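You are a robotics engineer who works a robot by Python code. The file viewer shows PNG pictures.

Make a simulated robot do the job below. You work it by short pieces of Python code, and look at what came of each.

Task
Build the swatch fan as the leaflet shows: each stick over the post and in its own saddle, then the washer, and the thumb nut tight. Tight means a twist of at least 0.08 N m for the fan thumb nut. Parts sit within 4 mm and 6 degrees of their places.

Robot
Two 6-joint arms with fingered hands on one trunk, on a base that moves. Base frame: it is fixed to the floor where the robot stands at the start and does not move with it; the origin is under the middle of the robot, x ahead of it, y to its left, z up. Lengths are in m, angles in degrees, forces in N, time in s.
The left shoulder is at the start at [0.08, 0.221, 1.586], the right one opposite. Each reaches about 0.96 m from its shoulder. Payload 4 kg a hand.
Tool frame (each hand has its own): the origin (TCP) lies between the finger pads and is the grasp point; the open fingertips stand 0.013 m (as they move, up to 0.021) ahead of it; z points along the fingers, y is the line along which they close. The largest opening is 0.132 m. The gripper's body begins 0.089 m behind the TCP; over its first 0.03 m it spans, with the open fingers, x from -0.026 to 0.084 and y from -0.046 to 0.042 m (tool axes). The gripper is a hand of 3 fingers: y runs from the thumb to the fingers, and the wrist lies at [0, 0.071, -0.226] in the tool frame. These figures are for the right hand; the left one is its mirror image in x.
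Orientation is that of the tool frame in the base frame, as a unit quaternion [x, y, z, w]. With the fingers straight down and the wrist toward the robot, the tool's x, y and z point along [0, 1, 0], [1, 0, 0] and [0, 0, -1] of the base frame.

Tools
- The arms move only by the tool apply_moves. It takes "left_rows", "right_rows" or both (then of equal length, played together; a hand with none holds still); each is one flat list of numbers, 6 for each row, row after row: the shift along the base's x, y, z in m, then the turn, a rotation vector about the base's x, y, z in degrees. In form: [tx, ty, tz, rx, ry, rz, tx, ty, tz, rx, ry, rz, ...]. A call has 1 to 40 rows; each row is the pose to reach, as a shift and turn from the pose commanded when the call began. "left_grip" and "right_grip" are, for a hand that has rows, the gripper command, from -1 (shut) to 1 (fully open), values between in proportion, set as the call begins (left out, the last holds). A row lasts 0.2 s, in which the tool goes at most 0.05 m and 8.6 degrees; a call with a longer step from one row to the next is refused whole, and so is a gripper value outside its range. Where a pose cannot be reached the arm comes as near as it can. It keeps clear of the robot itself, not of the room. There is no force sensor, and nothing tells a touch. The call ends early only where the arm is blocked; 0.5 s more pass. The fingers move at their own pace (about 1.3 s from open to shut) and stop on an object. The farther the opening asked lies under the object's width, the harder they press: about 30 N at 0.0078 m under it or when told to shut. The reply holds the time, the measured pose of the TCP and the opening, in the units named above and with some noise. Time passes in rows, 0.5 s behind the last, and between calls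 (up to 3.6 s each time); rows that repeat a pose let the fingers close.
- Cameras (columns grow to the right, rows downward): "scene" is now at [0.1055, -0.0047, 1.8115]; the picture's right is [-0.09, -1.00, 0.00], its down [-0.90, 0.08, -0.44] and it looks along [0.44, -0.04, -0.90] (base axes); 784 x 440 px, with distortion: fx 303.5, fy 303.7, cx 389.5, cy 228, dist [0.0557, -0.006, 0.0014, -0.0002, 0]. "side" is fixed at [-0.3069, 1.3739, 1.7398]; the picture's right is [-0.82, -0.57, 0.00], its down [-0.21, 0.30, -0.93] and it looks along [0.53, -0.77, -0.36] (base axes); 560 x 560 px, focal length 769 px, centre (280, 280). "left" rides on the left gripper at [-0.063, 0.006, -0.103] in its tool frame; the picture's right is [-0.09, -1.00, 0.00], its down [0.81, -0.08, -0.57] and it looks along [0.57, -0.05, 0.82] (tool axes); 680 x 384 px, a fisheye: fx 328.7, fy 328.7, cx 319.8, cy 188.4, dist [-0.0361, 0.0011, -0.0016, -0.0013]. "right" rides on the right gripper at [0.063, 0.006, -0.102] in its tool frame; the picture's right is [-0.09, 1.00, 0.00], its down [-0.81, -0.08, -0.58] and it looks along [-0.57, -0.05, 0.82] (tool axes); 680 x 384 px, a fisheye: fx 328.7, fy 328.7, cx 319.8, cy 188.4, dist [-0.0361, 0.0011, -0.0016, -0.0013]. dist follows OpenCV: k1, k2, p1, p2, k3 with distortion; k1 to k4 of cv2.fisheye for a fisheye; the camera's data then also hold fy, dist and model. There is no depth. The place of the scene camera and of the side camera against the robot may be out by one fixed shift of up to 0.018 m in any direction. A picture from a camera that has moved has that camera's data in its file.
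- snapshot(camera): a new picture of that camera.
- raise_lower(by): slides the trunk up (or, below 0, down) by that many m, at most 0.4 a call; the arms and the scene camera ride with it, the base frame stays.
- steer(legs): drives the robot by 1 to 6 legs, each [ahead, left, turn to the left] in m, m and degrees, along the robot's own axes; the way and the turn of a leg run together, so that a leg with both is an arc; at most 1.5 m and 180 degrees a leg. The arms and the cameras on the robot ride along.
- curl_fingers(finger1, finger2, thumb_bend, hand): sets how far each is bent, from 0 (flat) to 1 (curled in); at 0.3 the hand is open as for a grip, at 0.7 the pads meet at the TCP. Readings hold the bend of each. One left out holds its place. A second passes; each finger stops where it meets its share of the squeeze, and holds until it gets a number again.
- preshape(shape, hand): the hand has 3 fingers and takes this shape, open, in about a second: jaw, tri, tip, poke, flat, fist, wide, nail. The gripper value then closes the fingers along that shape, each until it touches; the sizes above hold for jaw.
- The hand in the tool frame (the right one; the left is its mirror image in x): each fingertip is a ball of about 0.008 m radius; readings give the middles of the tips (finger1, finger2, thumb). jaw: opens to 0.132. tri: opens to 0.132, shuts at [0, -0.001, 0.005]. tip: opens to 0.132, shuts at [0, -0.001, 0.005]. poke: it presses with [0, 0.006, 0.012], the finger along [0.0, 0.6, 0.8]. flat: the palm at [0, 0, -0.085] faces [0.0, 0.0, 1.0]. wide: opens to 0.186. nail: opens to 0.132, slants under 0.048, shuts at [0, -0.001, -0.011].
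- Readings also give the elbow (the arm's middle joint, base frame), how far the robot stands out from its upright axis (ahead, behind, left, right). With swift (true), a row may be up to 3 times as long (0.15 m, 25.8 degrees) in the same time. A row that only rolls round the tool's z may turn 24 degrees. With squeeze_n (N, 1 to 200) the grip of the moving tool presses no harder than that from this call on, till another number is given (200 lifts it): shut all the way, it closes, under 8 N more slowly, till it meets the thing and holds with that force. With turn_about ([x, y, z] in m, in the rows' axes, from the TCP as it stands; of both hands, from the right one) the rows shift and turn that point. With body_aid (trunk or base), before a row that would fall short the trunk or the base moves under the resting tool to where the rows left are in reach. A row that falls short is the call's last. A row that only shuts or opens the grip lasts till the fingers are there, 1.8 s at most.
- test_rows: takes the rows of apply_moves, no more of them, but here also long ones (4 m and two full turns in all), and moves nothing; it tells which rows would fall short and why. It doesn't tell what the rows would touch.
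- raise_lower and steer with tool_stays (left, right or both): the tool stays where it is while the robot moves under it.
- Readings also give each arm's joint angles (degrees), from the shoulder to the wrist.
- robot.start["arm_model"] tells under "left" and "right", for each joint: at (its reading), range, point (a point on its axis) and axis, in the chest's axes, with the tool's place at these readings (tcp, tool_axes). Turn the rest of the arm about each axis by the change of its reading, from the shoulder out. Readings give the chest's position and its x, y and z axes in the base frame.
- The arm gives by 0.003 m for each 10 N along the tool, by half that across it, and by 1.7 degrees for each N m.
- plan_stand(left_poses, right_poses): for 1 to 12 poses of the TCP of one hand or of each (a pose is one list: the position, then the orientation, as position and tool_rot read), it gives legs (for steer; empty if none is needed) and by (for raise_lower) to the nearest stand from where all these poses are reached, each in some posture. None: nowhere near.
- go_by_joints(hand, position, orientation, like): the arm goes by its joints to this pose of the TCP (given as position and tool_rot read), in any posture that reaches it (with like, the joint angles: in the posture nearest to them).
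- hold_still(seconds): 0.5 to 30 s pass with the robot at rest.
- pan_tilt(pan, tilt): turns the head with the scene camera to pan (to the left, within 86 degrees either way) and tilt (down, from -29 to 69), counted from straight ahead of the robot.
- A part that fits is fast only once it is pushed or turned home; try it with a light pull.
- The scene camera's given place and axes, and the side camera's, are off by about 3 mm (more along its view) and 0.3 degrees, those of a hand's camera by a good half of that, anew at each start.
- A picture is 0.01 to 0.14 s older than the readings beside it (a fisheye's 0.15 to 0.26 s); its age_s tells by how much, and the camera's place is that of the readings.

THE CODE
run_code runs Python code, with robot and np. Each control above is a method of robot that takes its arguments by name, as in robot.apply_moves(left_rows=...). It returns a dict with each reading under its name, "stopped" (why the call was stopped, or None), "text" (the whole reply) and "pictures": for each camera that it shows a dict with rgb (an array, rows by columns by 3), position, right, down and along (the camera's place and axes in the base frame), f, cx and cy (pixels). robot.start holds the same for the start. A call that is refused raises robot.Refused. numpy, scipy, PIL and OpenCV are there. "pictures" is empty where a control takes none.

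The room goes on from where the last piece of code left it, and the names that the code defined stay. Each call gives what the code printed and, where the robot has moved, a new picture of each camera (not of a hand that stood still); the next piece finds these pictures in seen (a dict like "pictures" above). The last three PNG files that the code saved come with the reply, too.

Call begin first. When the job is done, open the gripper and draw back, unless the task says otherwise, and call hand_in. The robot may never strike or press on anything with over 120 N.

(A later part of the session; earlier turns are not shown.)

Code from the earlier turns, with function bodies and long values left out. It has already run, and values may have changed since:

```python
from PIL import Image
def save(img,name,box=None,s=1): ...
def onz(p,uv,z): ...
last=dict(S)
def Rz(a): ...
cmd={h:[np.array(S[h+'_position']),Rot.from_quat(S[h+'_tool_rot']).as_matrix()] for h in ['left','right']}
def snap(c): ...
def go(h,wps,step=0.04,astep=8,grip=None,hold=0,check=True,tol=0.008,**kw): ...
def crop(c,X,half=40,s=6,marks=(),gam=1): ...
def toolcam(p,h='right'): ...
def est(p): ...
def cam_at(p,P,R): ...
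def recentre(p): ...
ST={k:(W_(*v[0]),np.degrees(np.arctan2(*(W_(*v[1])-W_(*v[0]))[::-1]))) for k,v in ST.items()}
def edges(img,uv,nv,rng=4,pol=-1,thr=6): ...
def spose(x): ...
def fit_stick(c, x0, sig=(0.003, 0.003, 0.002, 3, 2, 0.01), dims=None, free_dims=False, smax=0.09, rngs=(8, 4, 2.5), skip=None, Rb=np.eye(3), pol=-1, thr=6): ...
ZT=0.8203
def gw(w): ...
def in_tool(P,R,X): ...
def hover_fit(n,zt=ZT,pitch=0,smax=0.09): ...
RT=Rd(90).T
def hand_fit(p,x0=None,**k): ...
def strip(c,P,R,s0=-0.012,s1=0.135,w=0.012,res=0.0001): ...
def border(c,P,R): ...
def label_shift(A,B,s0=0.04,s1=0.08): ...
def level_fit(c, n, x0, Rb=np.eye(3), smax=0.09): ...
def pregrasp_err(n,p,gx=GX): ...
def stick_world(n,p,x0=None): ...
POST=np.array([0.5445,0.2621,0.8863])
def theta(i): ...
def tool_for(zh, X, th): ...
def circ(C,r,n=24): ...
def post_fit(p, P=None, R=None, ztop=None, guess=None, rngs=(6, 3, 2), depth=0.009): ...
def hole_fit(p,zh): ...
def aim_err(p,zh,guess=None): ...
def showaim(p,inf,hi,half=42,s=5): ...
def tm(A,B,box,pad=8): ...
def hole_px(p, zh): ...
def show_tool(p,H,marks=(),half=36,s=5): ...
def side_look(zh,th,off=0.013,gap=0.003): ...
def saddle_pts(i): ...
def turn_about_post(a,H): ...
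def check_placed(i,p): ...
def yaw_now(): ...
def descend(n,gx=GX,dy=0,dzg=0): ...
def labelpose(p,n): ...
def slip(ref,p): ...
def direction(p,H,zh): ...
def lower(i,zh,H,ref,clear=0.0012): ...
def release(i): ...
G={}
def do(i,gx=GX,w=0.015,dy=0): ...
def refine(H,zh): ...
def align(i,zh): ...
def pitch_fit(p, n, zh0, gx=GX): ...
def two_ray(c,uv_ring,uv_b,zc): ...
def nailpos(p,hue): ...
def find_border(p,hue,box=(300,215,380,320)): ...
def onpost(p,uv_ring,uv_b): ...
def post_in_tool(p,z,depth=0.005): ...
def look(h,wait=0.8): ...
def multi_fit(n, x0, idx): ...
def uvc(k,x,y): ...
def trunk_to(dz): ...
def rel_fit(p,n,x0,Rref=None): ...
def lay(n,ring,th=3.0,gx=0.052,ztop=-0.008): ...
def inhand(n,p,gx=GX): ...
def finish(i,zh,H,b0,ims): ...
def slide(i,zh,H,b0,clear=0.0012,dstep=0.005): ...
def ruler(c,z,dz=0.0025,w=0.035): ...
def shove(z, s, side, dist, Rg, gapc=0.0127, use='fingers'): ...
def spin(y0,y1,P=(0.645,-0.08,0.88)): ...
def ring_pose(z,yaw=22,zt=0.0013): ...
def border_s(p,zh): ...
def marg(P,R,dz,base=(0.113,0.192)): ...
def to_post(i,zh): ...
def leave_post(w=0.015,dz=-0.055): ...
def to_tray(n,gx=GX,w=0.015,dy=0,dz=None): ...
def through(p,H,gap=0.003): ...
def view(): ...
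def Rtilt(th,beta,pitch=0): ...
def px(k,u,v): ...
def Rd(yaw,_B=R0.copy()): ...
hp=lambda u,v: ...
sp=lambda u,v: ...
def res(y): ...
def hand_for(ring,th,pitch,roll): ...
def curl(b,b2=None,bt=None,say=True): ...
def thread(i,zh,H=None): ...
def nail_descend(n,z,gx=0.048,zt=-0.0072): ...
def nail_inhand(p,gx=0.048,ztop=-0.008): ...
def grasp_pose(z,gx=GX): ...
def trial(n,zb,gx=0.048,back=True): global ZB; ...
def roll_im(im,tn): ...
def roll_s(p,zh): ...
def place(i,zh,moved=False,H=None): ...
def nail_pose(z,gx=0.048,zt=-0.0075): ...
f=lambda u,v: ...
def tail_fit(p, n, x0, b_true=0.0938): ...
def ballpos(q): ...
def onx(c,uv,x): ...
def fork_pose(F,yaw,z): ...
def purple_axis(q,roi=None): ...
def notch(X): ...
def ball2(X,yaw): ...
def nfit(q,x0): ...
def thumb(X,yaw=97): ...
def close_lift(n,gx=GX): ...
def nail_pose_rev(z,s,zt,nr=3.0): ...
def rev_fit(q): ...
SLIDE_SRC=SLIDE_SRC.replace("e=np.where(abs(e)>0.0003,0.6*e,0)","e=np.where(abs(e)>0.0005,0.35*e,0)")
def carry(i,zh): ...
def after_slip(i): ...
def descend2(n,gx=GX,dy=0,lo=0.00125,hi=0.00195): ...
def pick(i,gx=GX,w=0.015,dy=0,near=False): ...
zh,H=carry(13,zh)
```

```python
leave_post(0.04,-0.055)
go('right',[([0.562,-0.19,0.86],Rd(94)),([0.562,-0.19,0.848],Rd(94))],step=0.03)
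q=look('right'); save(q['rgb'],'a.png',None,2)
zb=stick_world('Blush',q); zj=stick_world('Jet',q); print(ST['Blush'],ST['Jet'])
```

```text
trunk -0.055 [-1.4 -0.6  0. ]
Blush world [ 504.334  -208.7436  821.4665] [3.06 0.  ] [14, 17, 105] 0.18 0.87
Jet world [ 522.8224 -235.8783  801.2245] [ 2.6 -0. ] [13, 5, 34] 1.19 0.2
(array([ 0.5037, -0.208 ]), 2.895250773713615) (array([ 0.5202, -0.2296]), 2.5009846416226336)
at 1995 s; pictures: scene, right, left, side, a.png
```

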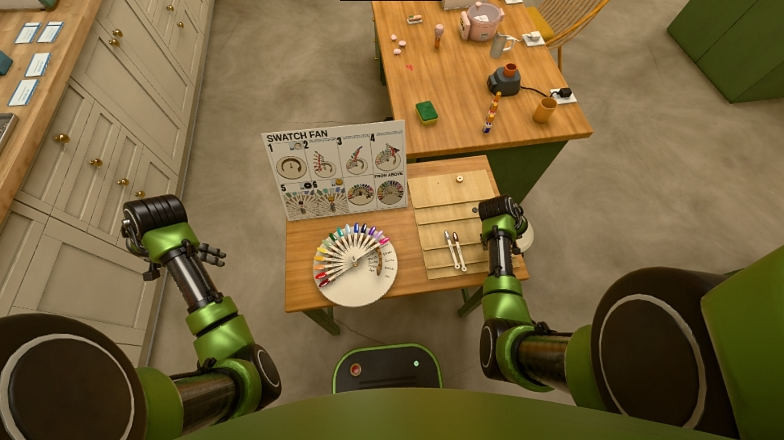

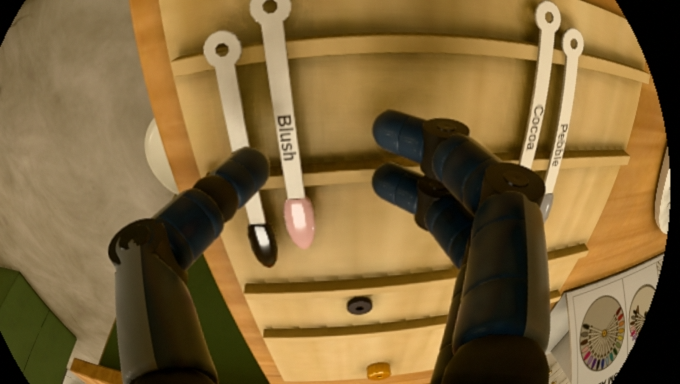

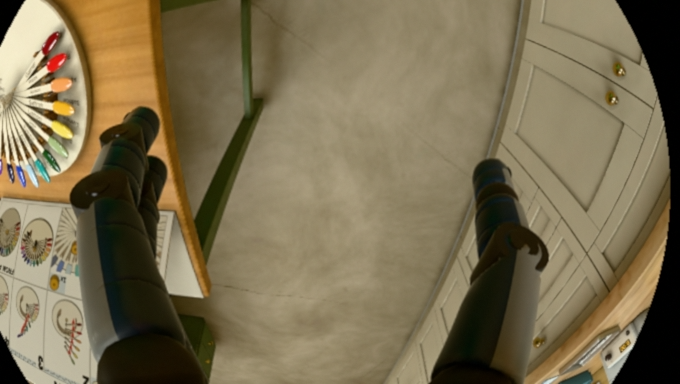

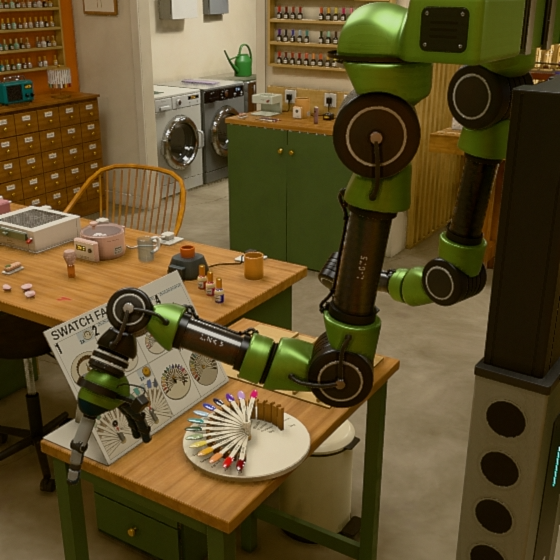

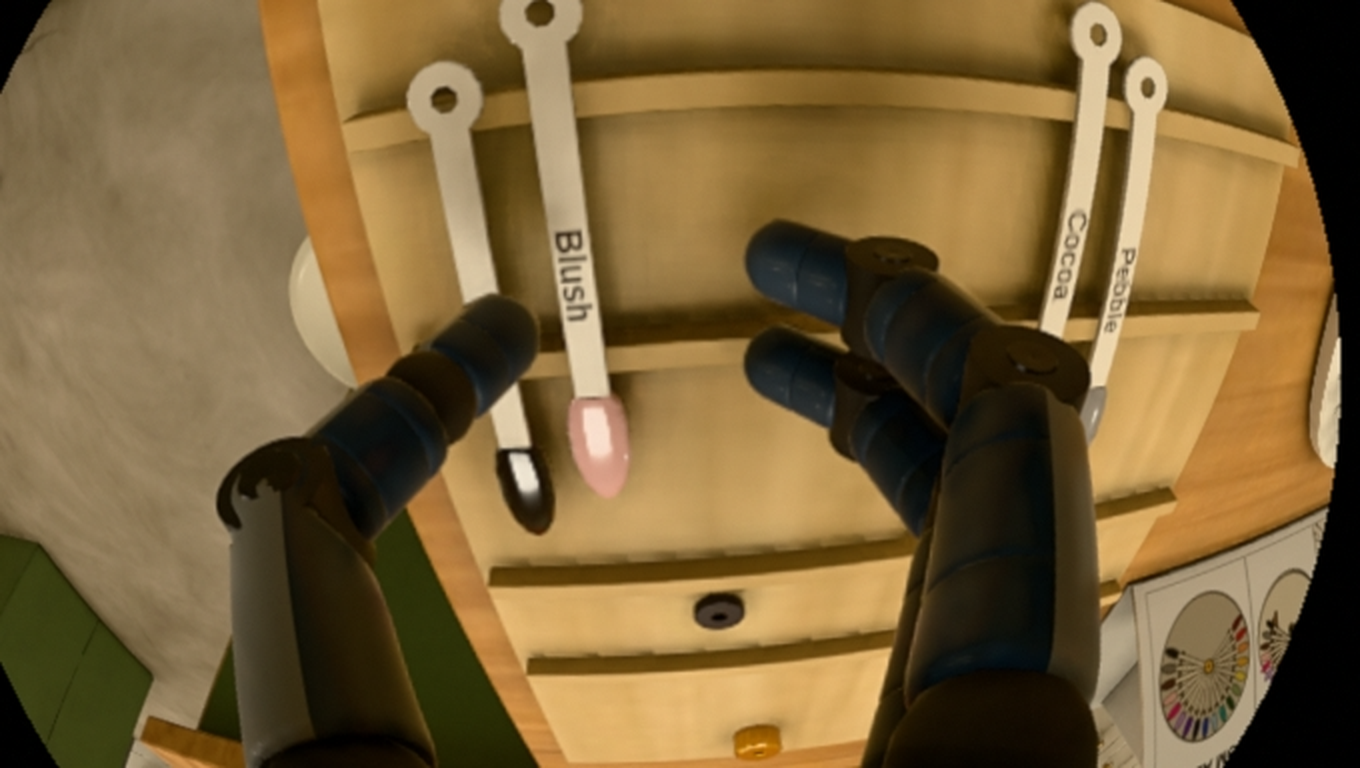

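```python
def flat_fit(q,n,skip=None):
    c=cam_at(q,*est(q)); z,inf=fit_stick(c,[*ST[n][0],ZT,ST[n][1],0,0],sig=(.003,.003,1e-6,3,1e-3,1e-3),skip=skip); print(n,(z[:3]*1000).round(1),z[3].round(1),inf['n'],inf['rms']); return z
def yat(z,x): return z[1]+(x-z[0])*np.tan(np.radians(z[3]))
zb=flat_fit(q,'Blush'); zj=flat_fit(q,'Jet',(0.045,0.08)); recentre(q)
tt=np.array(last['right_fingertips'][2]); xs=zb[0]+0.060; ym=(yat(zb,xs)+yat(zj,xs))/2+0.0005; print(yat(zb,xs),yat(zj,xs))
go('right',[thumb([xs,ym,0.833],94)],step=0.005); recentre(look('right'))
go('right',[thumb([xs,ym,0.8252],94)],step=0.002); q0=look('right',0.5)
go('right',[thumb([xs,ym+0.004,0.8240],94),thumb([xs-0.001,ym+0.018,0.823],94)],step=0.0015); q1=look('right',0.5)
go('right',[thumb([xs-0.001,ym+0.016,0.823],94),thumb([xs-0.004,ym+0.012,0.842],94)],step=0.005); q2=look('right',0.5)
save(np.hstack([q['rgb'][0:340,120:400] for q in (q0,q1,q2)]),'a.png',None,1.8)
ST['Blush']=(zb[:2]+[0,0.018],zb[3]); zb=flat_fit(q2,'Blush'); ST['Blush']=(zb[:2],zb[3])
```

```text
Blush [ 504.4 -208.9  820.3] 3.1 [15, 17, 106] 0.14
Jet [ 520.9 -230.5  820.3] 2.5 [35, 24, 58] 0.13
-0.20569550665481687 -0.22860907113472037
Blush [ 502.9 -186.9  820.3] 0.4 [17, 24, 105] 0.27
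at 2004 s; pictures: scene, right, side, a.png
```

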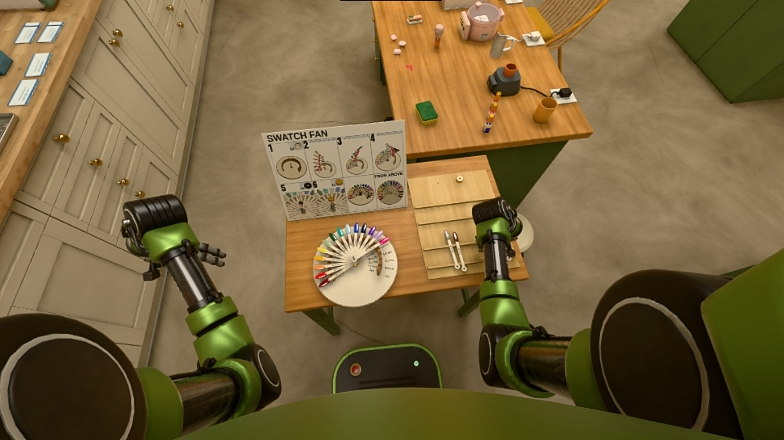

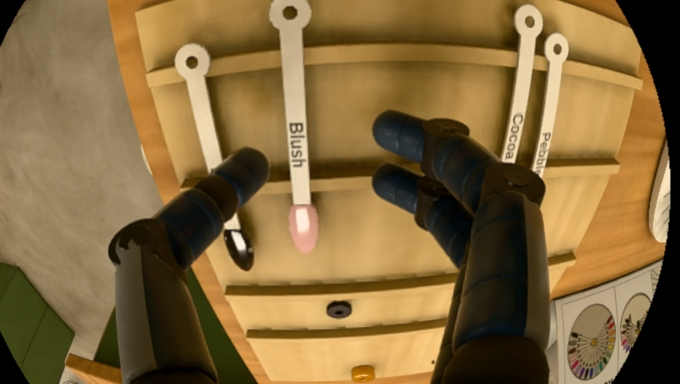

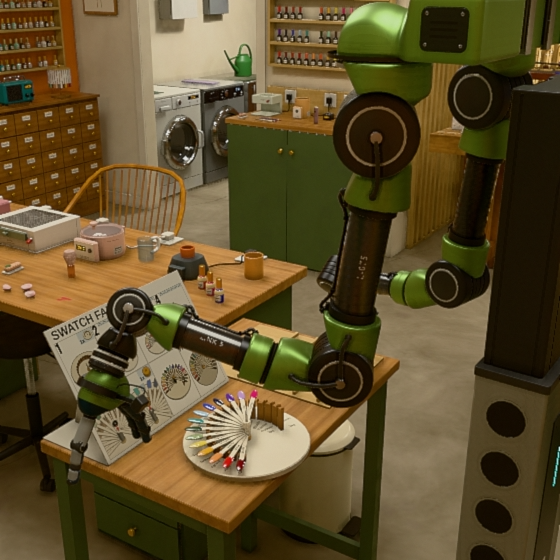

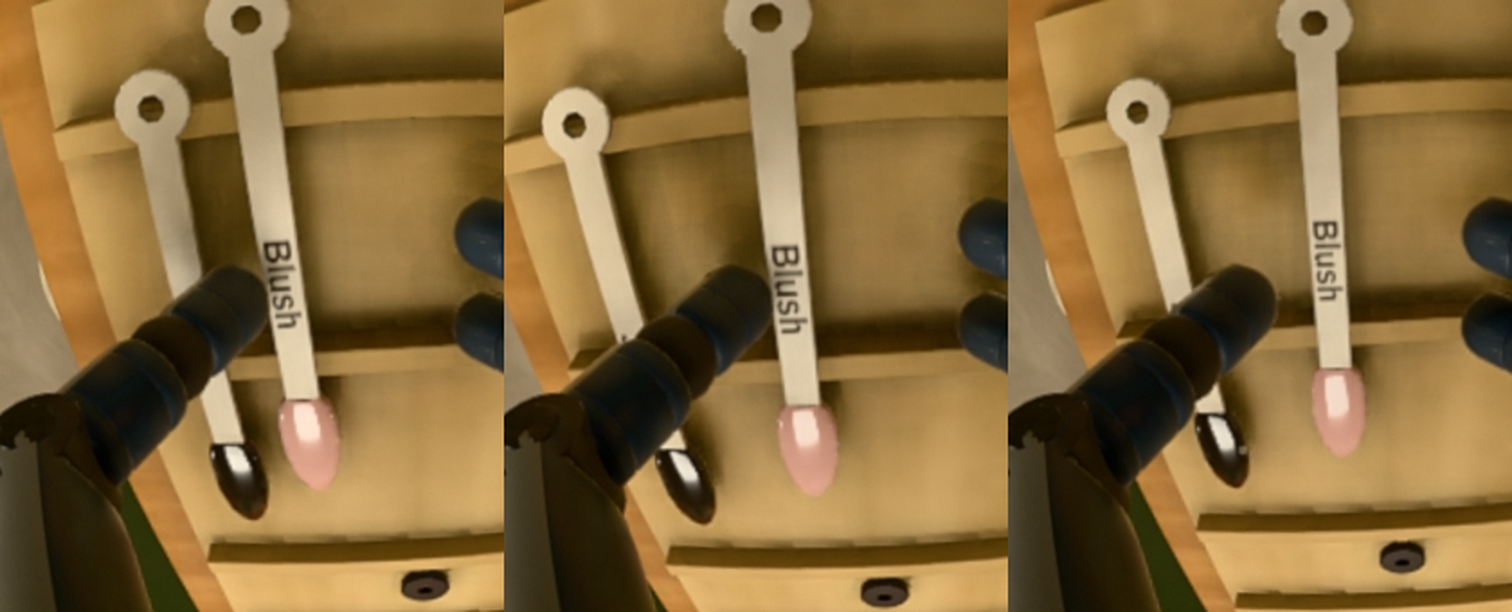

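```python
SLIDE_SRC=SLIDE_SRC.replace("log.append(b)\n","log.append(b)\n            if b<b0-4.5: print(log); raise AssertionError('ring drags')\n"); exec(SLIDE_SRC,globals())
HR=0.7
zh=pick(14,0.048)
```

```text
Blush world [ 502.8325 -186.693   820.6819] [0.44 0.  ] [33, 24, 106] 0.23 0.87
Blush world [ 503.7199 -187.695   821.6533] [0.48 0.  ] [35, 21, 101] 0.32 0.82
  corr [ 0.06 -0.33 -0.47]
Blush world [ 503.     -187.5713  820.624 ] [0.46 0.  ] [34, 24, 101] 0.32 0.84
  corr [0.32 0.41 0.16]
in hand [47.67  0.15  1.45] -0.29 [34, 22, 103] 0.84 w 0.0153 border 93.2
   roll -3.3
in hand [47.39 -1.79  2.08] 2.38 [32, 16, 87] 0.77 w 0.0038 border 92.5
   roll -3.5
in hand [47.85 -1.1   0.62] 1.5 [23, 22, 86] 0.77 w 0.0046 border 94.1
   roll -3.0
Traceback (most recent call last):
  File "code262", line 3, in <module>
    zh=pick(14,0.048)
  File "code256", line 16, in pick
    zh,pl=close_lift(n,gx); G['zh']=zh; return zh
          ~~~~~~~~~~^^^^^^
  File "code237", line 11, in close_lift
    p=look('right',1.5); zh2,inf=inhand(n,p,gx); r2=roll_s(p,zh2); print('   roll',r2); G['p2']=p; G['zh']=zh2; assert inf['q']>0.4 and abs(zh2[2]-zh[2])<0.0006 and abs(r2)<6,'creeps'
                                                                                                                       ^^^^^^^^^^^^^^^^^^^^^^^^^^^^^^^^^^^^^^^^^^^^^^^^^^^^^^^
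AssertionError: creeps
at 2015 s; pictures: scene, right, side, a.png
```

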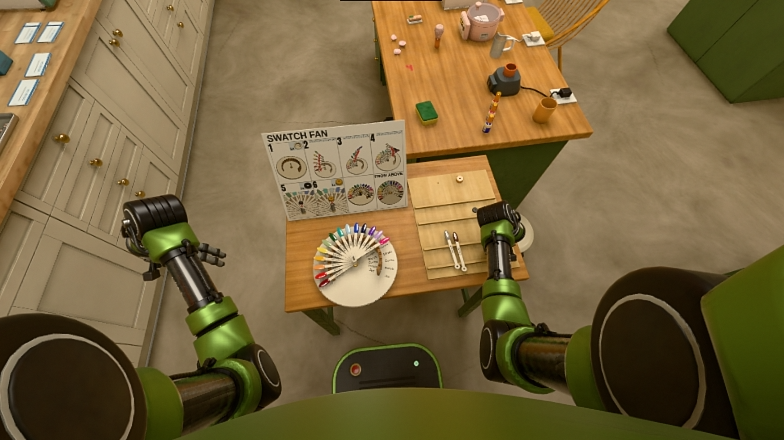

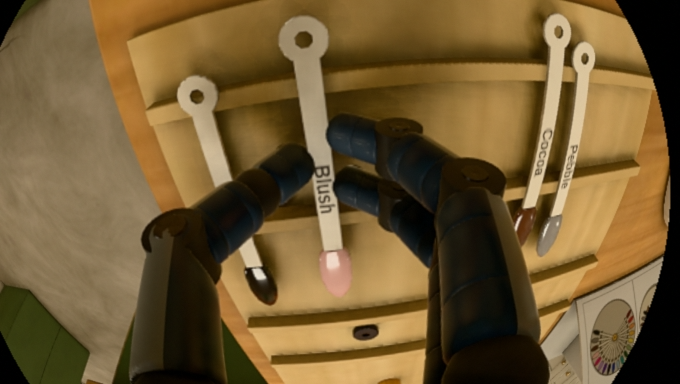

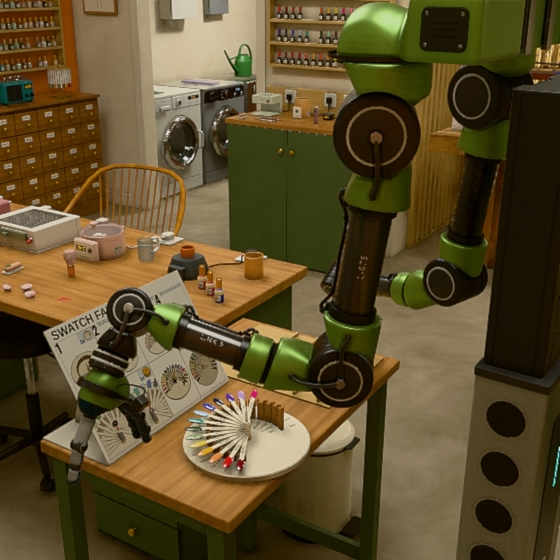

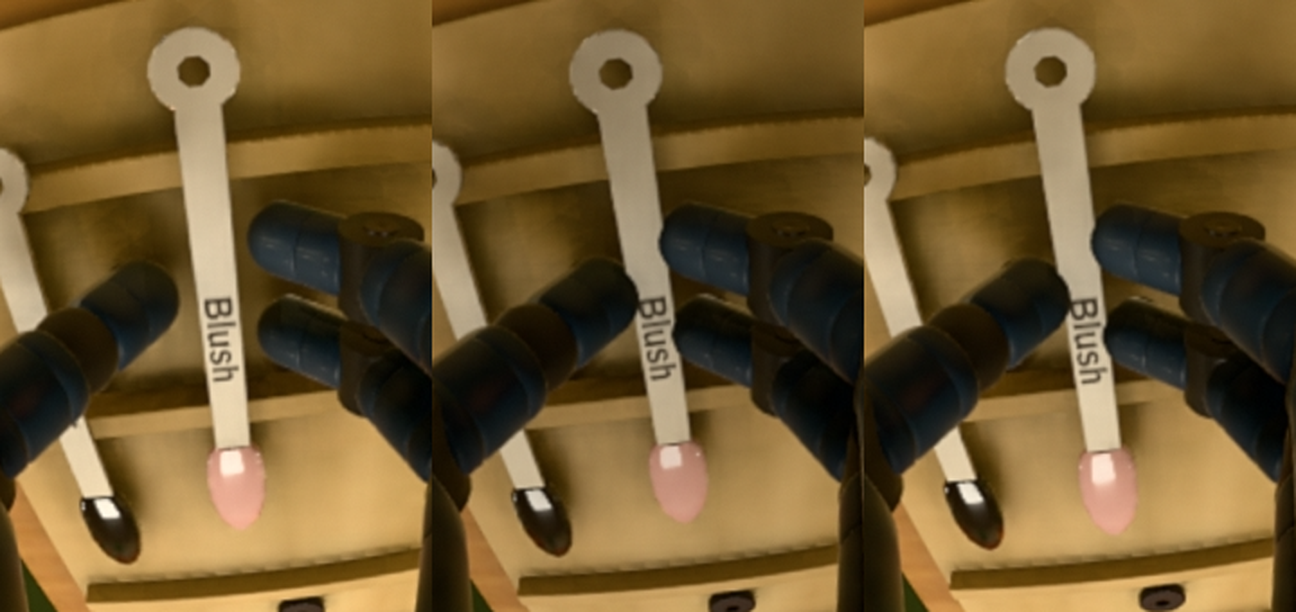

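```python
for k in range(5):
    p=look('right',1.5); zh,inf=inhand('Blush',p,0.048); print('   roll',roll_s(p,zh),(np.array(last['right_fingertips'])*1000).round(1).tolist())
```

```text
in hand [47.86 -1.09  0.6 ] 1.49 [23, 22, 86] 0.77 w 0.0044 border 94.0
   roll -2.8 [[12.0, 10.5, 4.7], [-11.3, 12.7, 5.2], [-0.2, -11.0, 4.6]]
in hand [47.63 -2.32  1.21] 3.04 [33, 23, 85] 0.79 w 0.0043 border 93.4
   roll -2.8 [[12.5, 10.6, 5.0], [-11.3, 12.7, 5.2], [-0.2, -11.0, 4.6]]
in hand [47.63 -2.33  1.21] 3.04 [33, 22, 85] 0.79 w 0.0043 border 93.4
   roll -3.0 [[12.5, 10.6, 5.0], [-11.3, 12.7, 5.2], [-0.2, -11.0, 4.6]]
in hand [47.64 -2.33  1.19] 3.05 [33, 23, 85] 0.79 w 0.0043 border 93.4
   roll -2.8 [[12.5, 10.6, 5.0], [-11.3, 12.7, 5.2], [-0.2, -11.0, 4.6]]
in hand [47.63 -2.33  1.22] 3.04 [33, 22, 85] 0.79 w 0.0043 border 93.4
   roll -3.3 [[12.5, 10.6, 5.0], [-11.3, 12.7, 5.2], [-0.2, -11.0, 4.6]]
at 2022 s; pictures: scene, side
```

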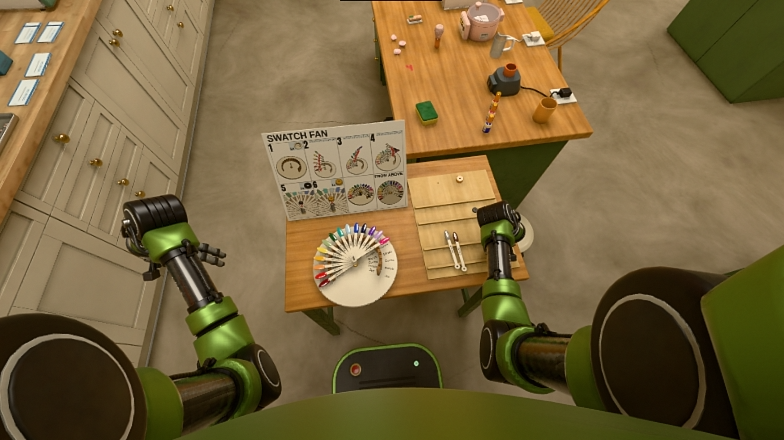

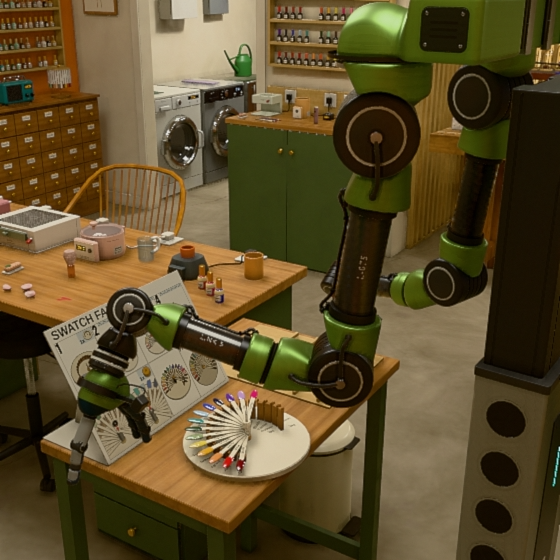

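```python
go('right',[(cmd['right'][0]+[0,0,0.02],cmd['right'][1])],step=0.01)
zh,H=carry(14,zh); print(direction(look('right',0.5),H,zh)[0],theta(14))
```

```text
in hand [47.58 -2.31  1.29] 2.96 [33, 22, 78] 0.77 w 0.0044 border 93.3
   roll -3.2
trunk -0.003 [ 1.   0.5 -1.4]
in hand [47.05 -3.44  2.07] 4.08 [23, 10, 63] 0.81 w 0.0047 border 93.0
   roll -1.6
post [543.95 261.75] 31 / 31 hole [47.19 -3.35] 24 3.02 z err -0.66
  hole [-0.1 -0.1] 19 err [0.2 0.6] 162.1 [0.0, 0.6]
  hole [-0.1 -0. ] 21 err [0.2 0.5] 154.1 [0.1, 0.4]
  hole [0.2 1.8] 21 err [-0.  -1.4] 187.1 [-0.2, -1.4]
  hole [-0.2 -1. ] 17 err [-0.2  0.2] 192.3 [-0.4, 0.1]
94.1 -1.5 [0.5554 0.2165 0.8932] [47.3576 -2.4033  2.0703]
-75.70853981046996 -75.14
at 2044 s; pictures: scene, right, left, side, a.png
```

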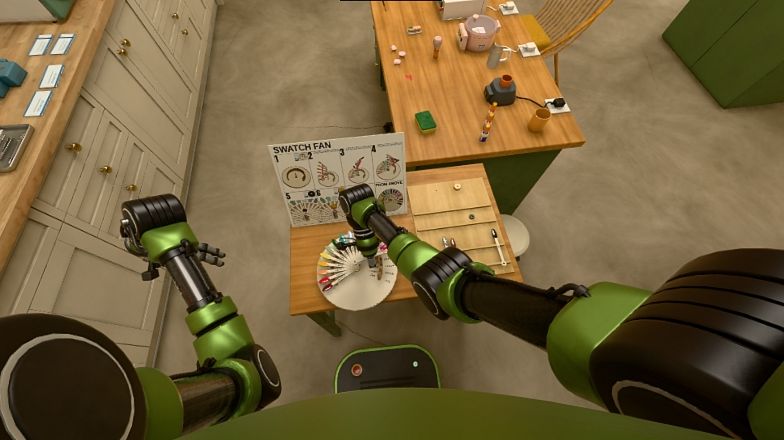

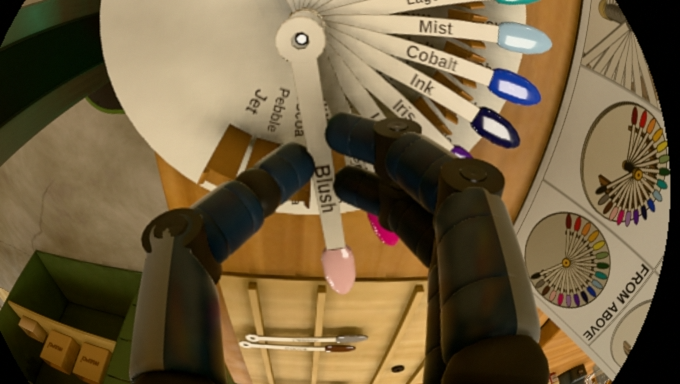

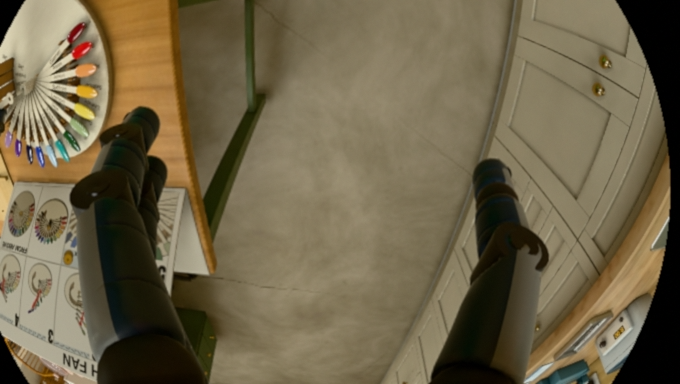

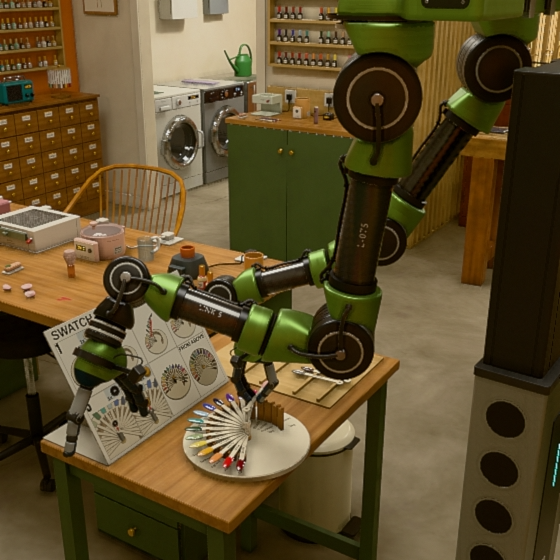

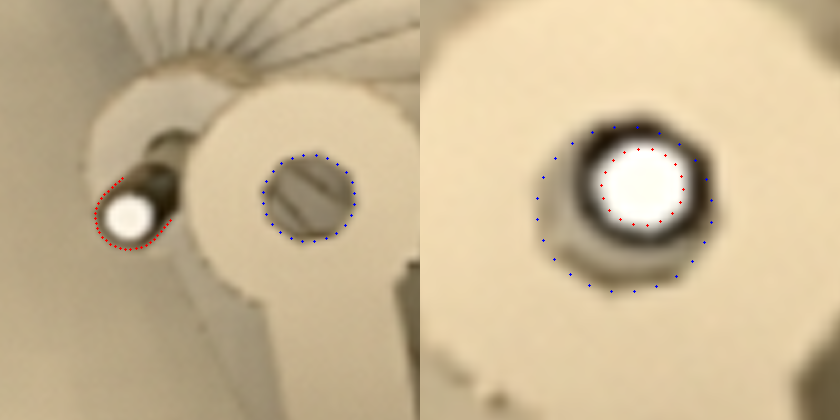

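```python
zh[3]=3.3
place(14,zh,H=H)
```

```text
hole [-0.3  0. ] 14 err [-0.2  0.2] 171.1 [-0.4, 0.1]
  thread 94.0 [94.1, 91.7]
  hole [-0.7  0.3] 16 err [ 0.3 -0.7] 182.3 [0.2, -0.8]
  hole [-0.1 -0.1] 17 err [ 0.3 -0.8] 164.3 [0.2, -0.8]
  hole [-0.1 -0.6] 19 err [-0.   0.5] 163.9 [-0.2, 0.4]
  hole [-0.1 -0.1] 15 err [-0.   0.5] 156.2 [-0.2, 0.4]
  thread 91.6 [90.0]
  hole [-0.5  1. ] 14 err [ 0.2 -0.2] 179.9 [-0.1, -0.3]
Traceback (most recent call last):
  File "code265", line 2, in <module>
    place(14,zh,H=H)
    ~~~~~^^^^^^^^^^^
  File "code173", line 20, in place
    H,b0,ims=thread(i,zh,H); G.update(H=H,b0=b0,ims=ims); save(np.hstack(ims),'a.png',None,0.7)
             ~~~~~~^^^^^^^^
AssertionError: pitched
at 2055 s; pictures: scene, side
```

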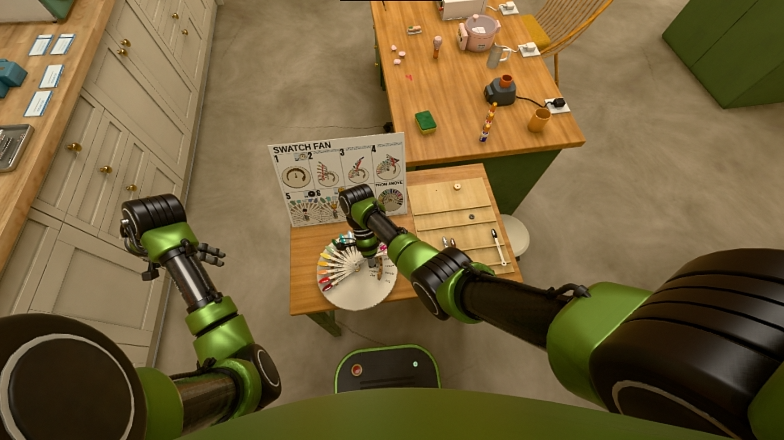

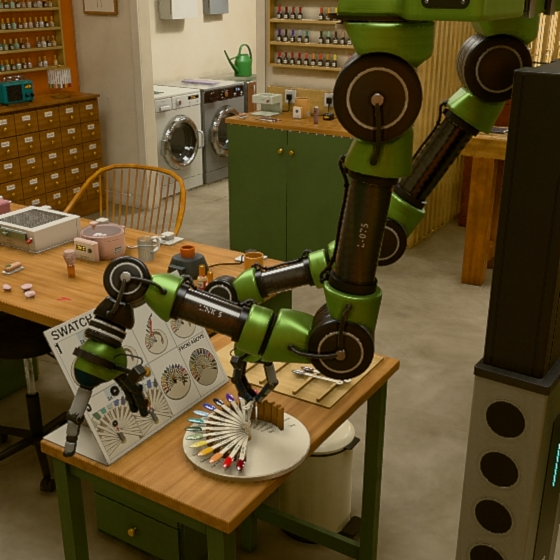

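```python
p=look('right',0.5); save(p['rgb'][0:340,200:440],'a.png',None,3)
zh2,inf=inhand('Blush',p,0.047); print(roll_s(p,zh2),border_s(p,zh),est(p)[0],(np.array(last['right_fingertips'])*1000).round(1).tolist())
H2,hi=hole_px(p,np.r_[G['H'],zh[3:]]); e,inf=through(p,H2); print(H2*1000,e*1000,inf['s'])
```

```text
in hand [46.7  -1.67  3.47] 1.99 [26, 9, 49] 0.37 w 0.0022 border 91.0
-3.8 90.0 [0.5551 0.2156 0.8928] [[11.9, 8.2, 3.7], [-12.0, 10.1, 5.1], [0.3, -8.5, 4.2]]
[46.846  -1.1059  2.0703] [-0.35 -0.55  0.  ] 181.2
at 2056 s; pictures: scene, side, a.png
```

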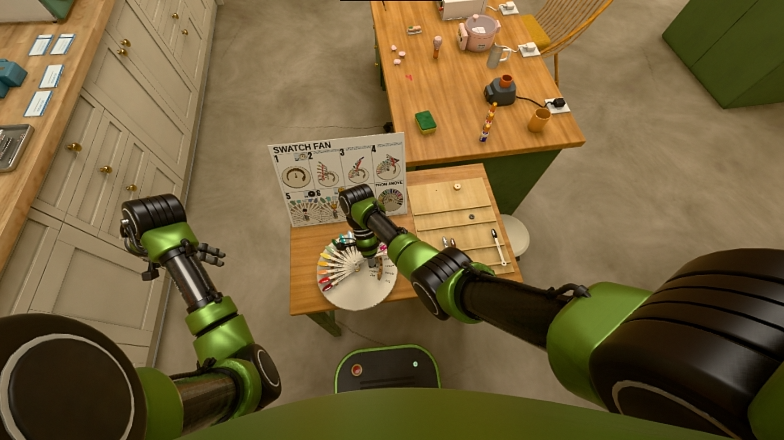

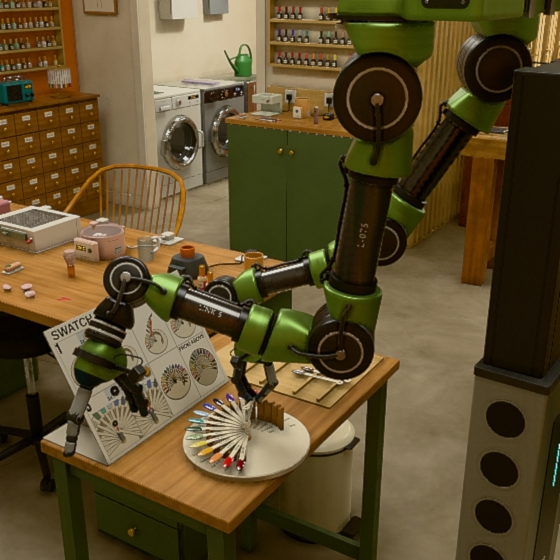

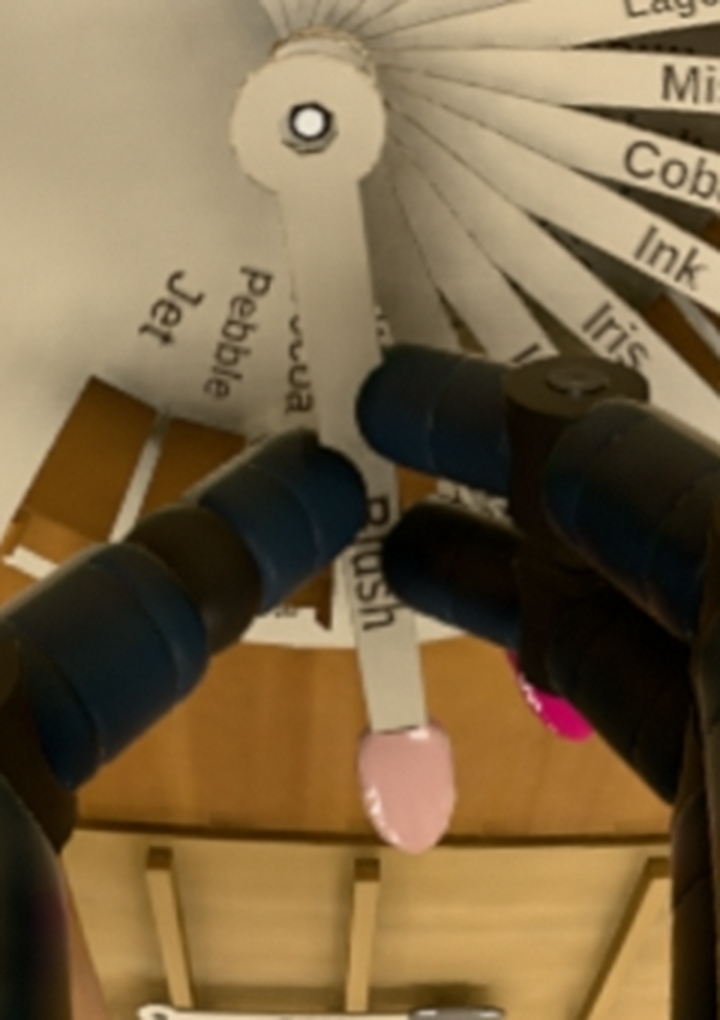

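```python
P,R=cmd['right']; Pn=P+R@(e*0.7)
go('right',[(Pn-[0,0,0.002],R),(Pn-[0,0,0.0085],R)],step=0.0017); p=look('right',0.5)
print(border_s(p,zh),est(p)[0],last['right_gripper_width']); save(p['rgb'][0:340,200:440],'a.png',None,3); save(show_tool(p,H2,half=21,s=10),'b.png')
```

```text
77.8 [0.5542 0.2154 0.8837] 0.0015
at 2058 s; pictures: scene, right, side, a.png, b.png
```

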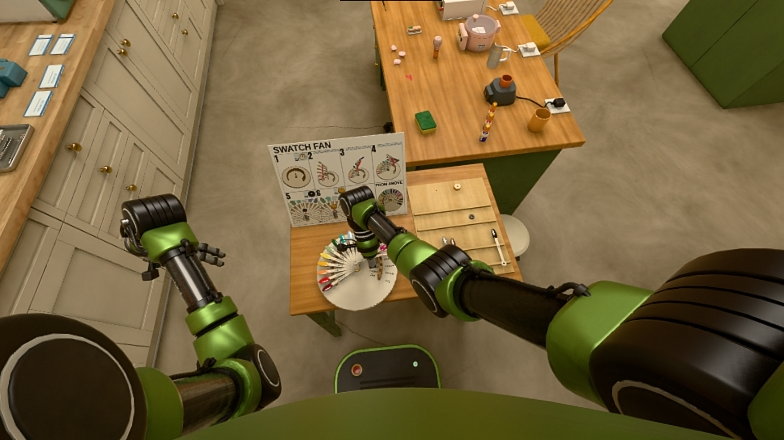

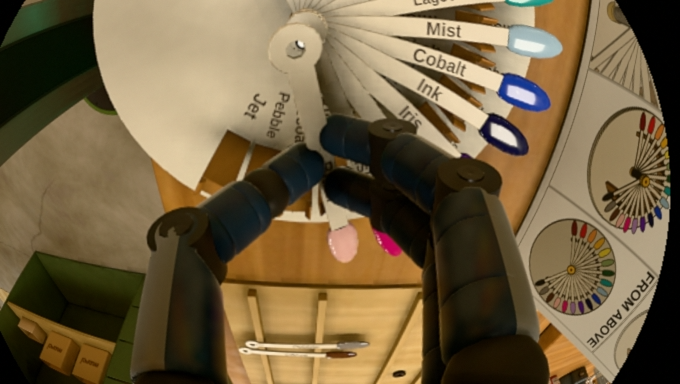

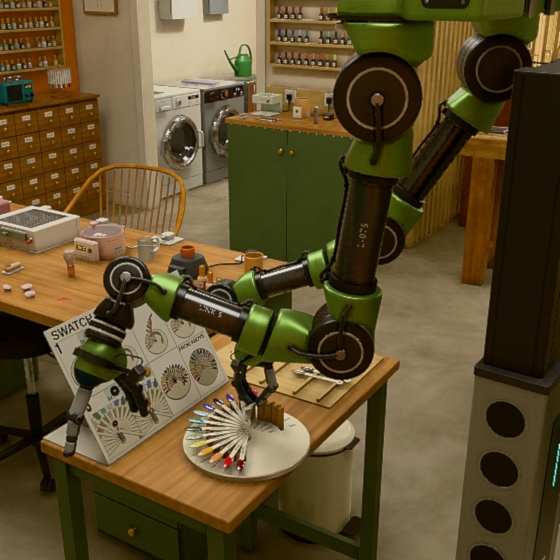

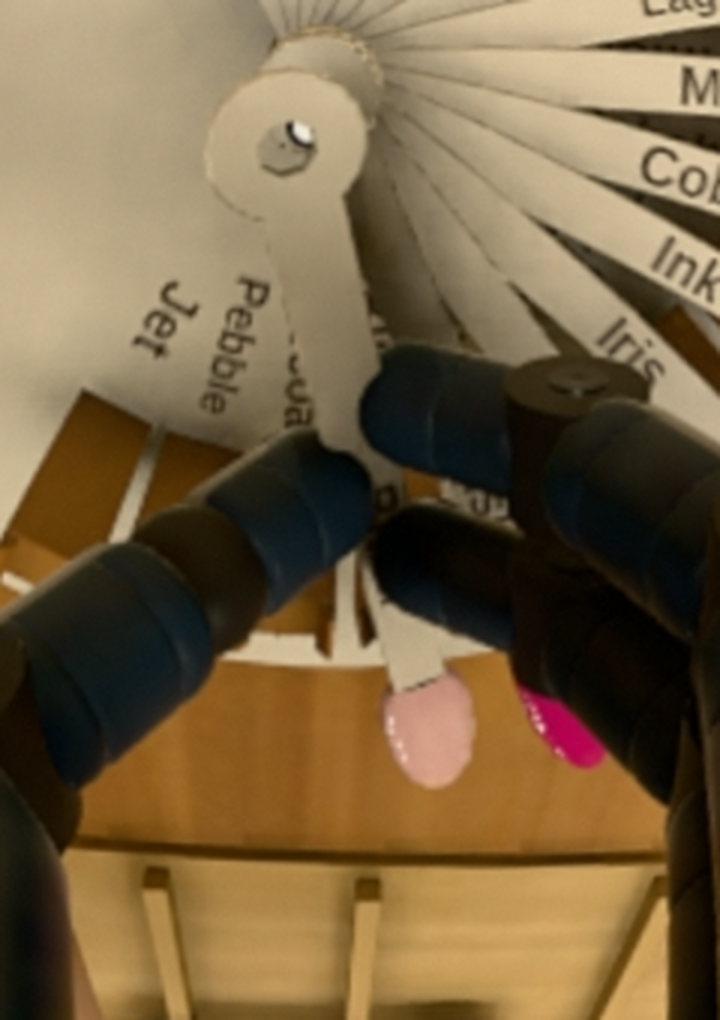

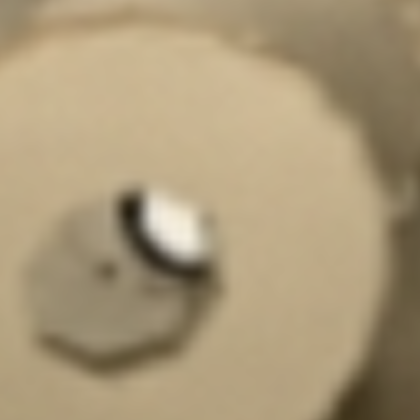

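```python
c=toolcam(p); Pe,Re=est(p)
zt_,inf=fit_stick(c,[*onz(c,[[295.7,49]],-0.005)[0],6,14,0],sig=(.002,.002,.002,3,4,8),Rb=RT,skip=(0.028,0.07),pol=0,thr=3,rngs=(4,3,2)); print((zt_[:3]*1000).round(1),zt_[3:6].round(1),inf['n'],inf['rms'])
zpost=Pe[2]-POST[2]
T=onz(c,[[300.2,44.3]],zpost)[0]; print('post top in tool',T*1000)
im,(u0,v0,s_)=crop(c,T,16,24,[(inf['X'],(0,0,255)),(T+0.0014*np.c_[np.cos(np.arange(0,6.3,0.3)),np.sin(np.arange(0,6.3,0.3)),np.zeros(21)],(255,0,0))]); 
sp=np.vstack([saddle_pts(k) for k in (13,14,15)]); im2=crop(c,[-0.035,0,0.018],48,8,[(inf['X'],(0,0,255)),((sp-Pe)@Re,(0,255,0))],gam=0.7)[0]
save(np.hstack([im,im2]),'a.png')
Pz,Rz_=spose(zt_); Rw=Re@RT@Rz_; Pw=Pe+Re@Pz; print('hole world',Pw*1000,'dir',np.degrees(np.arctan2(Rw[1,0],Rw[0,0])),theta(14),'z at 82',(Pw+0.084*Rw[:,0]-0.0024*Rw[:,2])[2])
sd=snap('side'); im,_=crop(sd,[0.555,0.22,0.87],half=35,s=14); Image.fromarray(im).save('b.png')
```

```text
[46.4 -3.2 -8.6] [  5.3  13.4 -16.7] [33, 13, 31] 0.31
post top in tool [46.8843 -1.9918 -2.5948]
hole world [542.0095 260.3178 892.2019] dir -73.58221870831572 -75.14 z at 82 0.8706785456578213
at 2058 s; pictures: a.png, b.png
```

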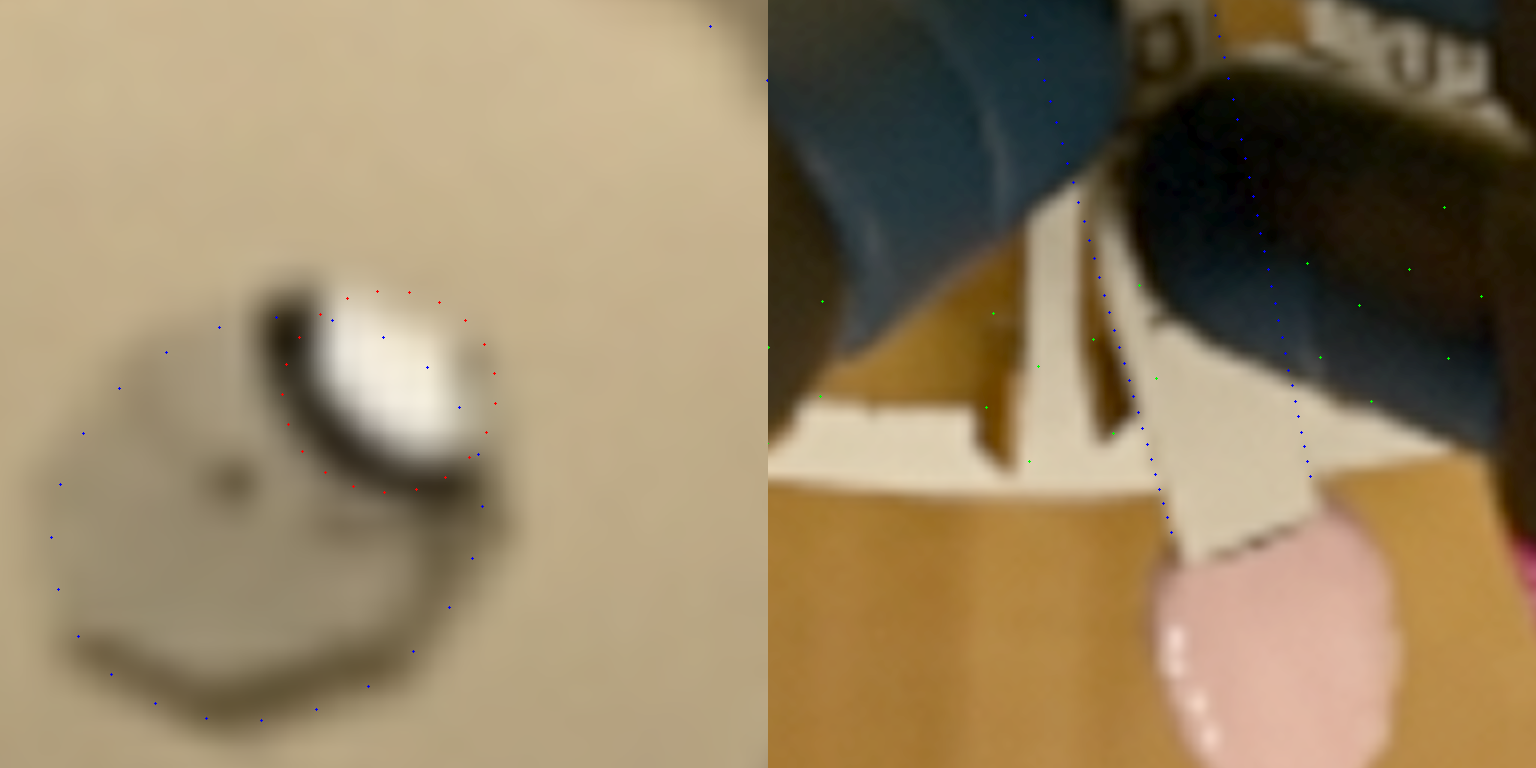

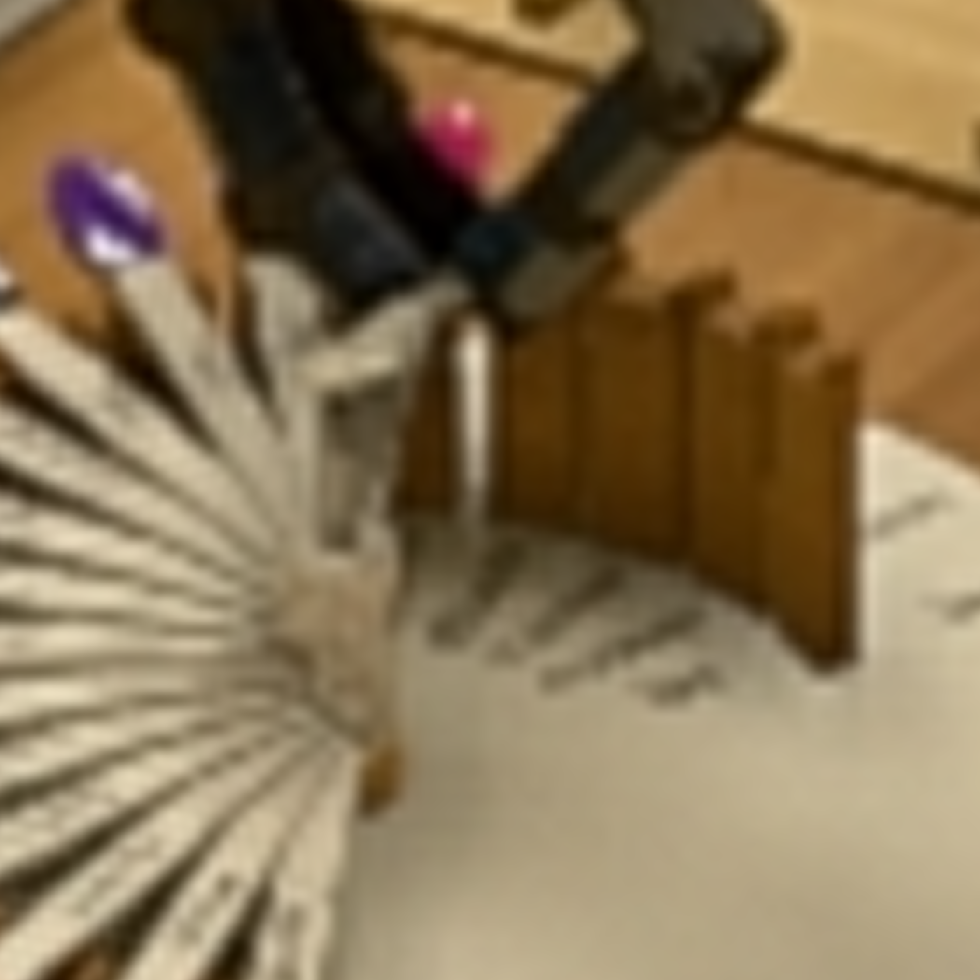

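```python
P,R=cmd['right']; Cw=P+R@[-0.036,0.004,0.018]
a_=-1.7; Pn=Cw+Rz(a_)@(P-Cw); Rn=Rz(a_)@R
hb=np.array([0.0467,-0.0041,-0.004]); print('hole moves (tool)',R.T@((Pn+Rn@hb)-(P+R@hb))*1000)
Pn=Pn+R@[0.0004,0,0]-[0,0,0.001]
go('right',[(Pn,Rn)],check=False); p=look('right',0.5)
print(border_s(p,zh),est(p)[0],last['right_gripper_width'],(np.array(last['right_fingertips'])*1000).round(1).tolist()); save(p['rgb'][0:340,200:440],'a.png',None,3); save(show_tool(p,H2,half=21,s=10),'b.png')
```

```text
hole moves (tool) [0.2039 2.457  0.    ]
78.0 [0.5558 0.2158 0.8835] 0.0015 [[11.4, 8.3, 4.9], [-11.9, 8.4, 3.6], [0.1, -6.8, 2.2]]
at 2060 s; pictures: scene, side, a.png, b.png
```

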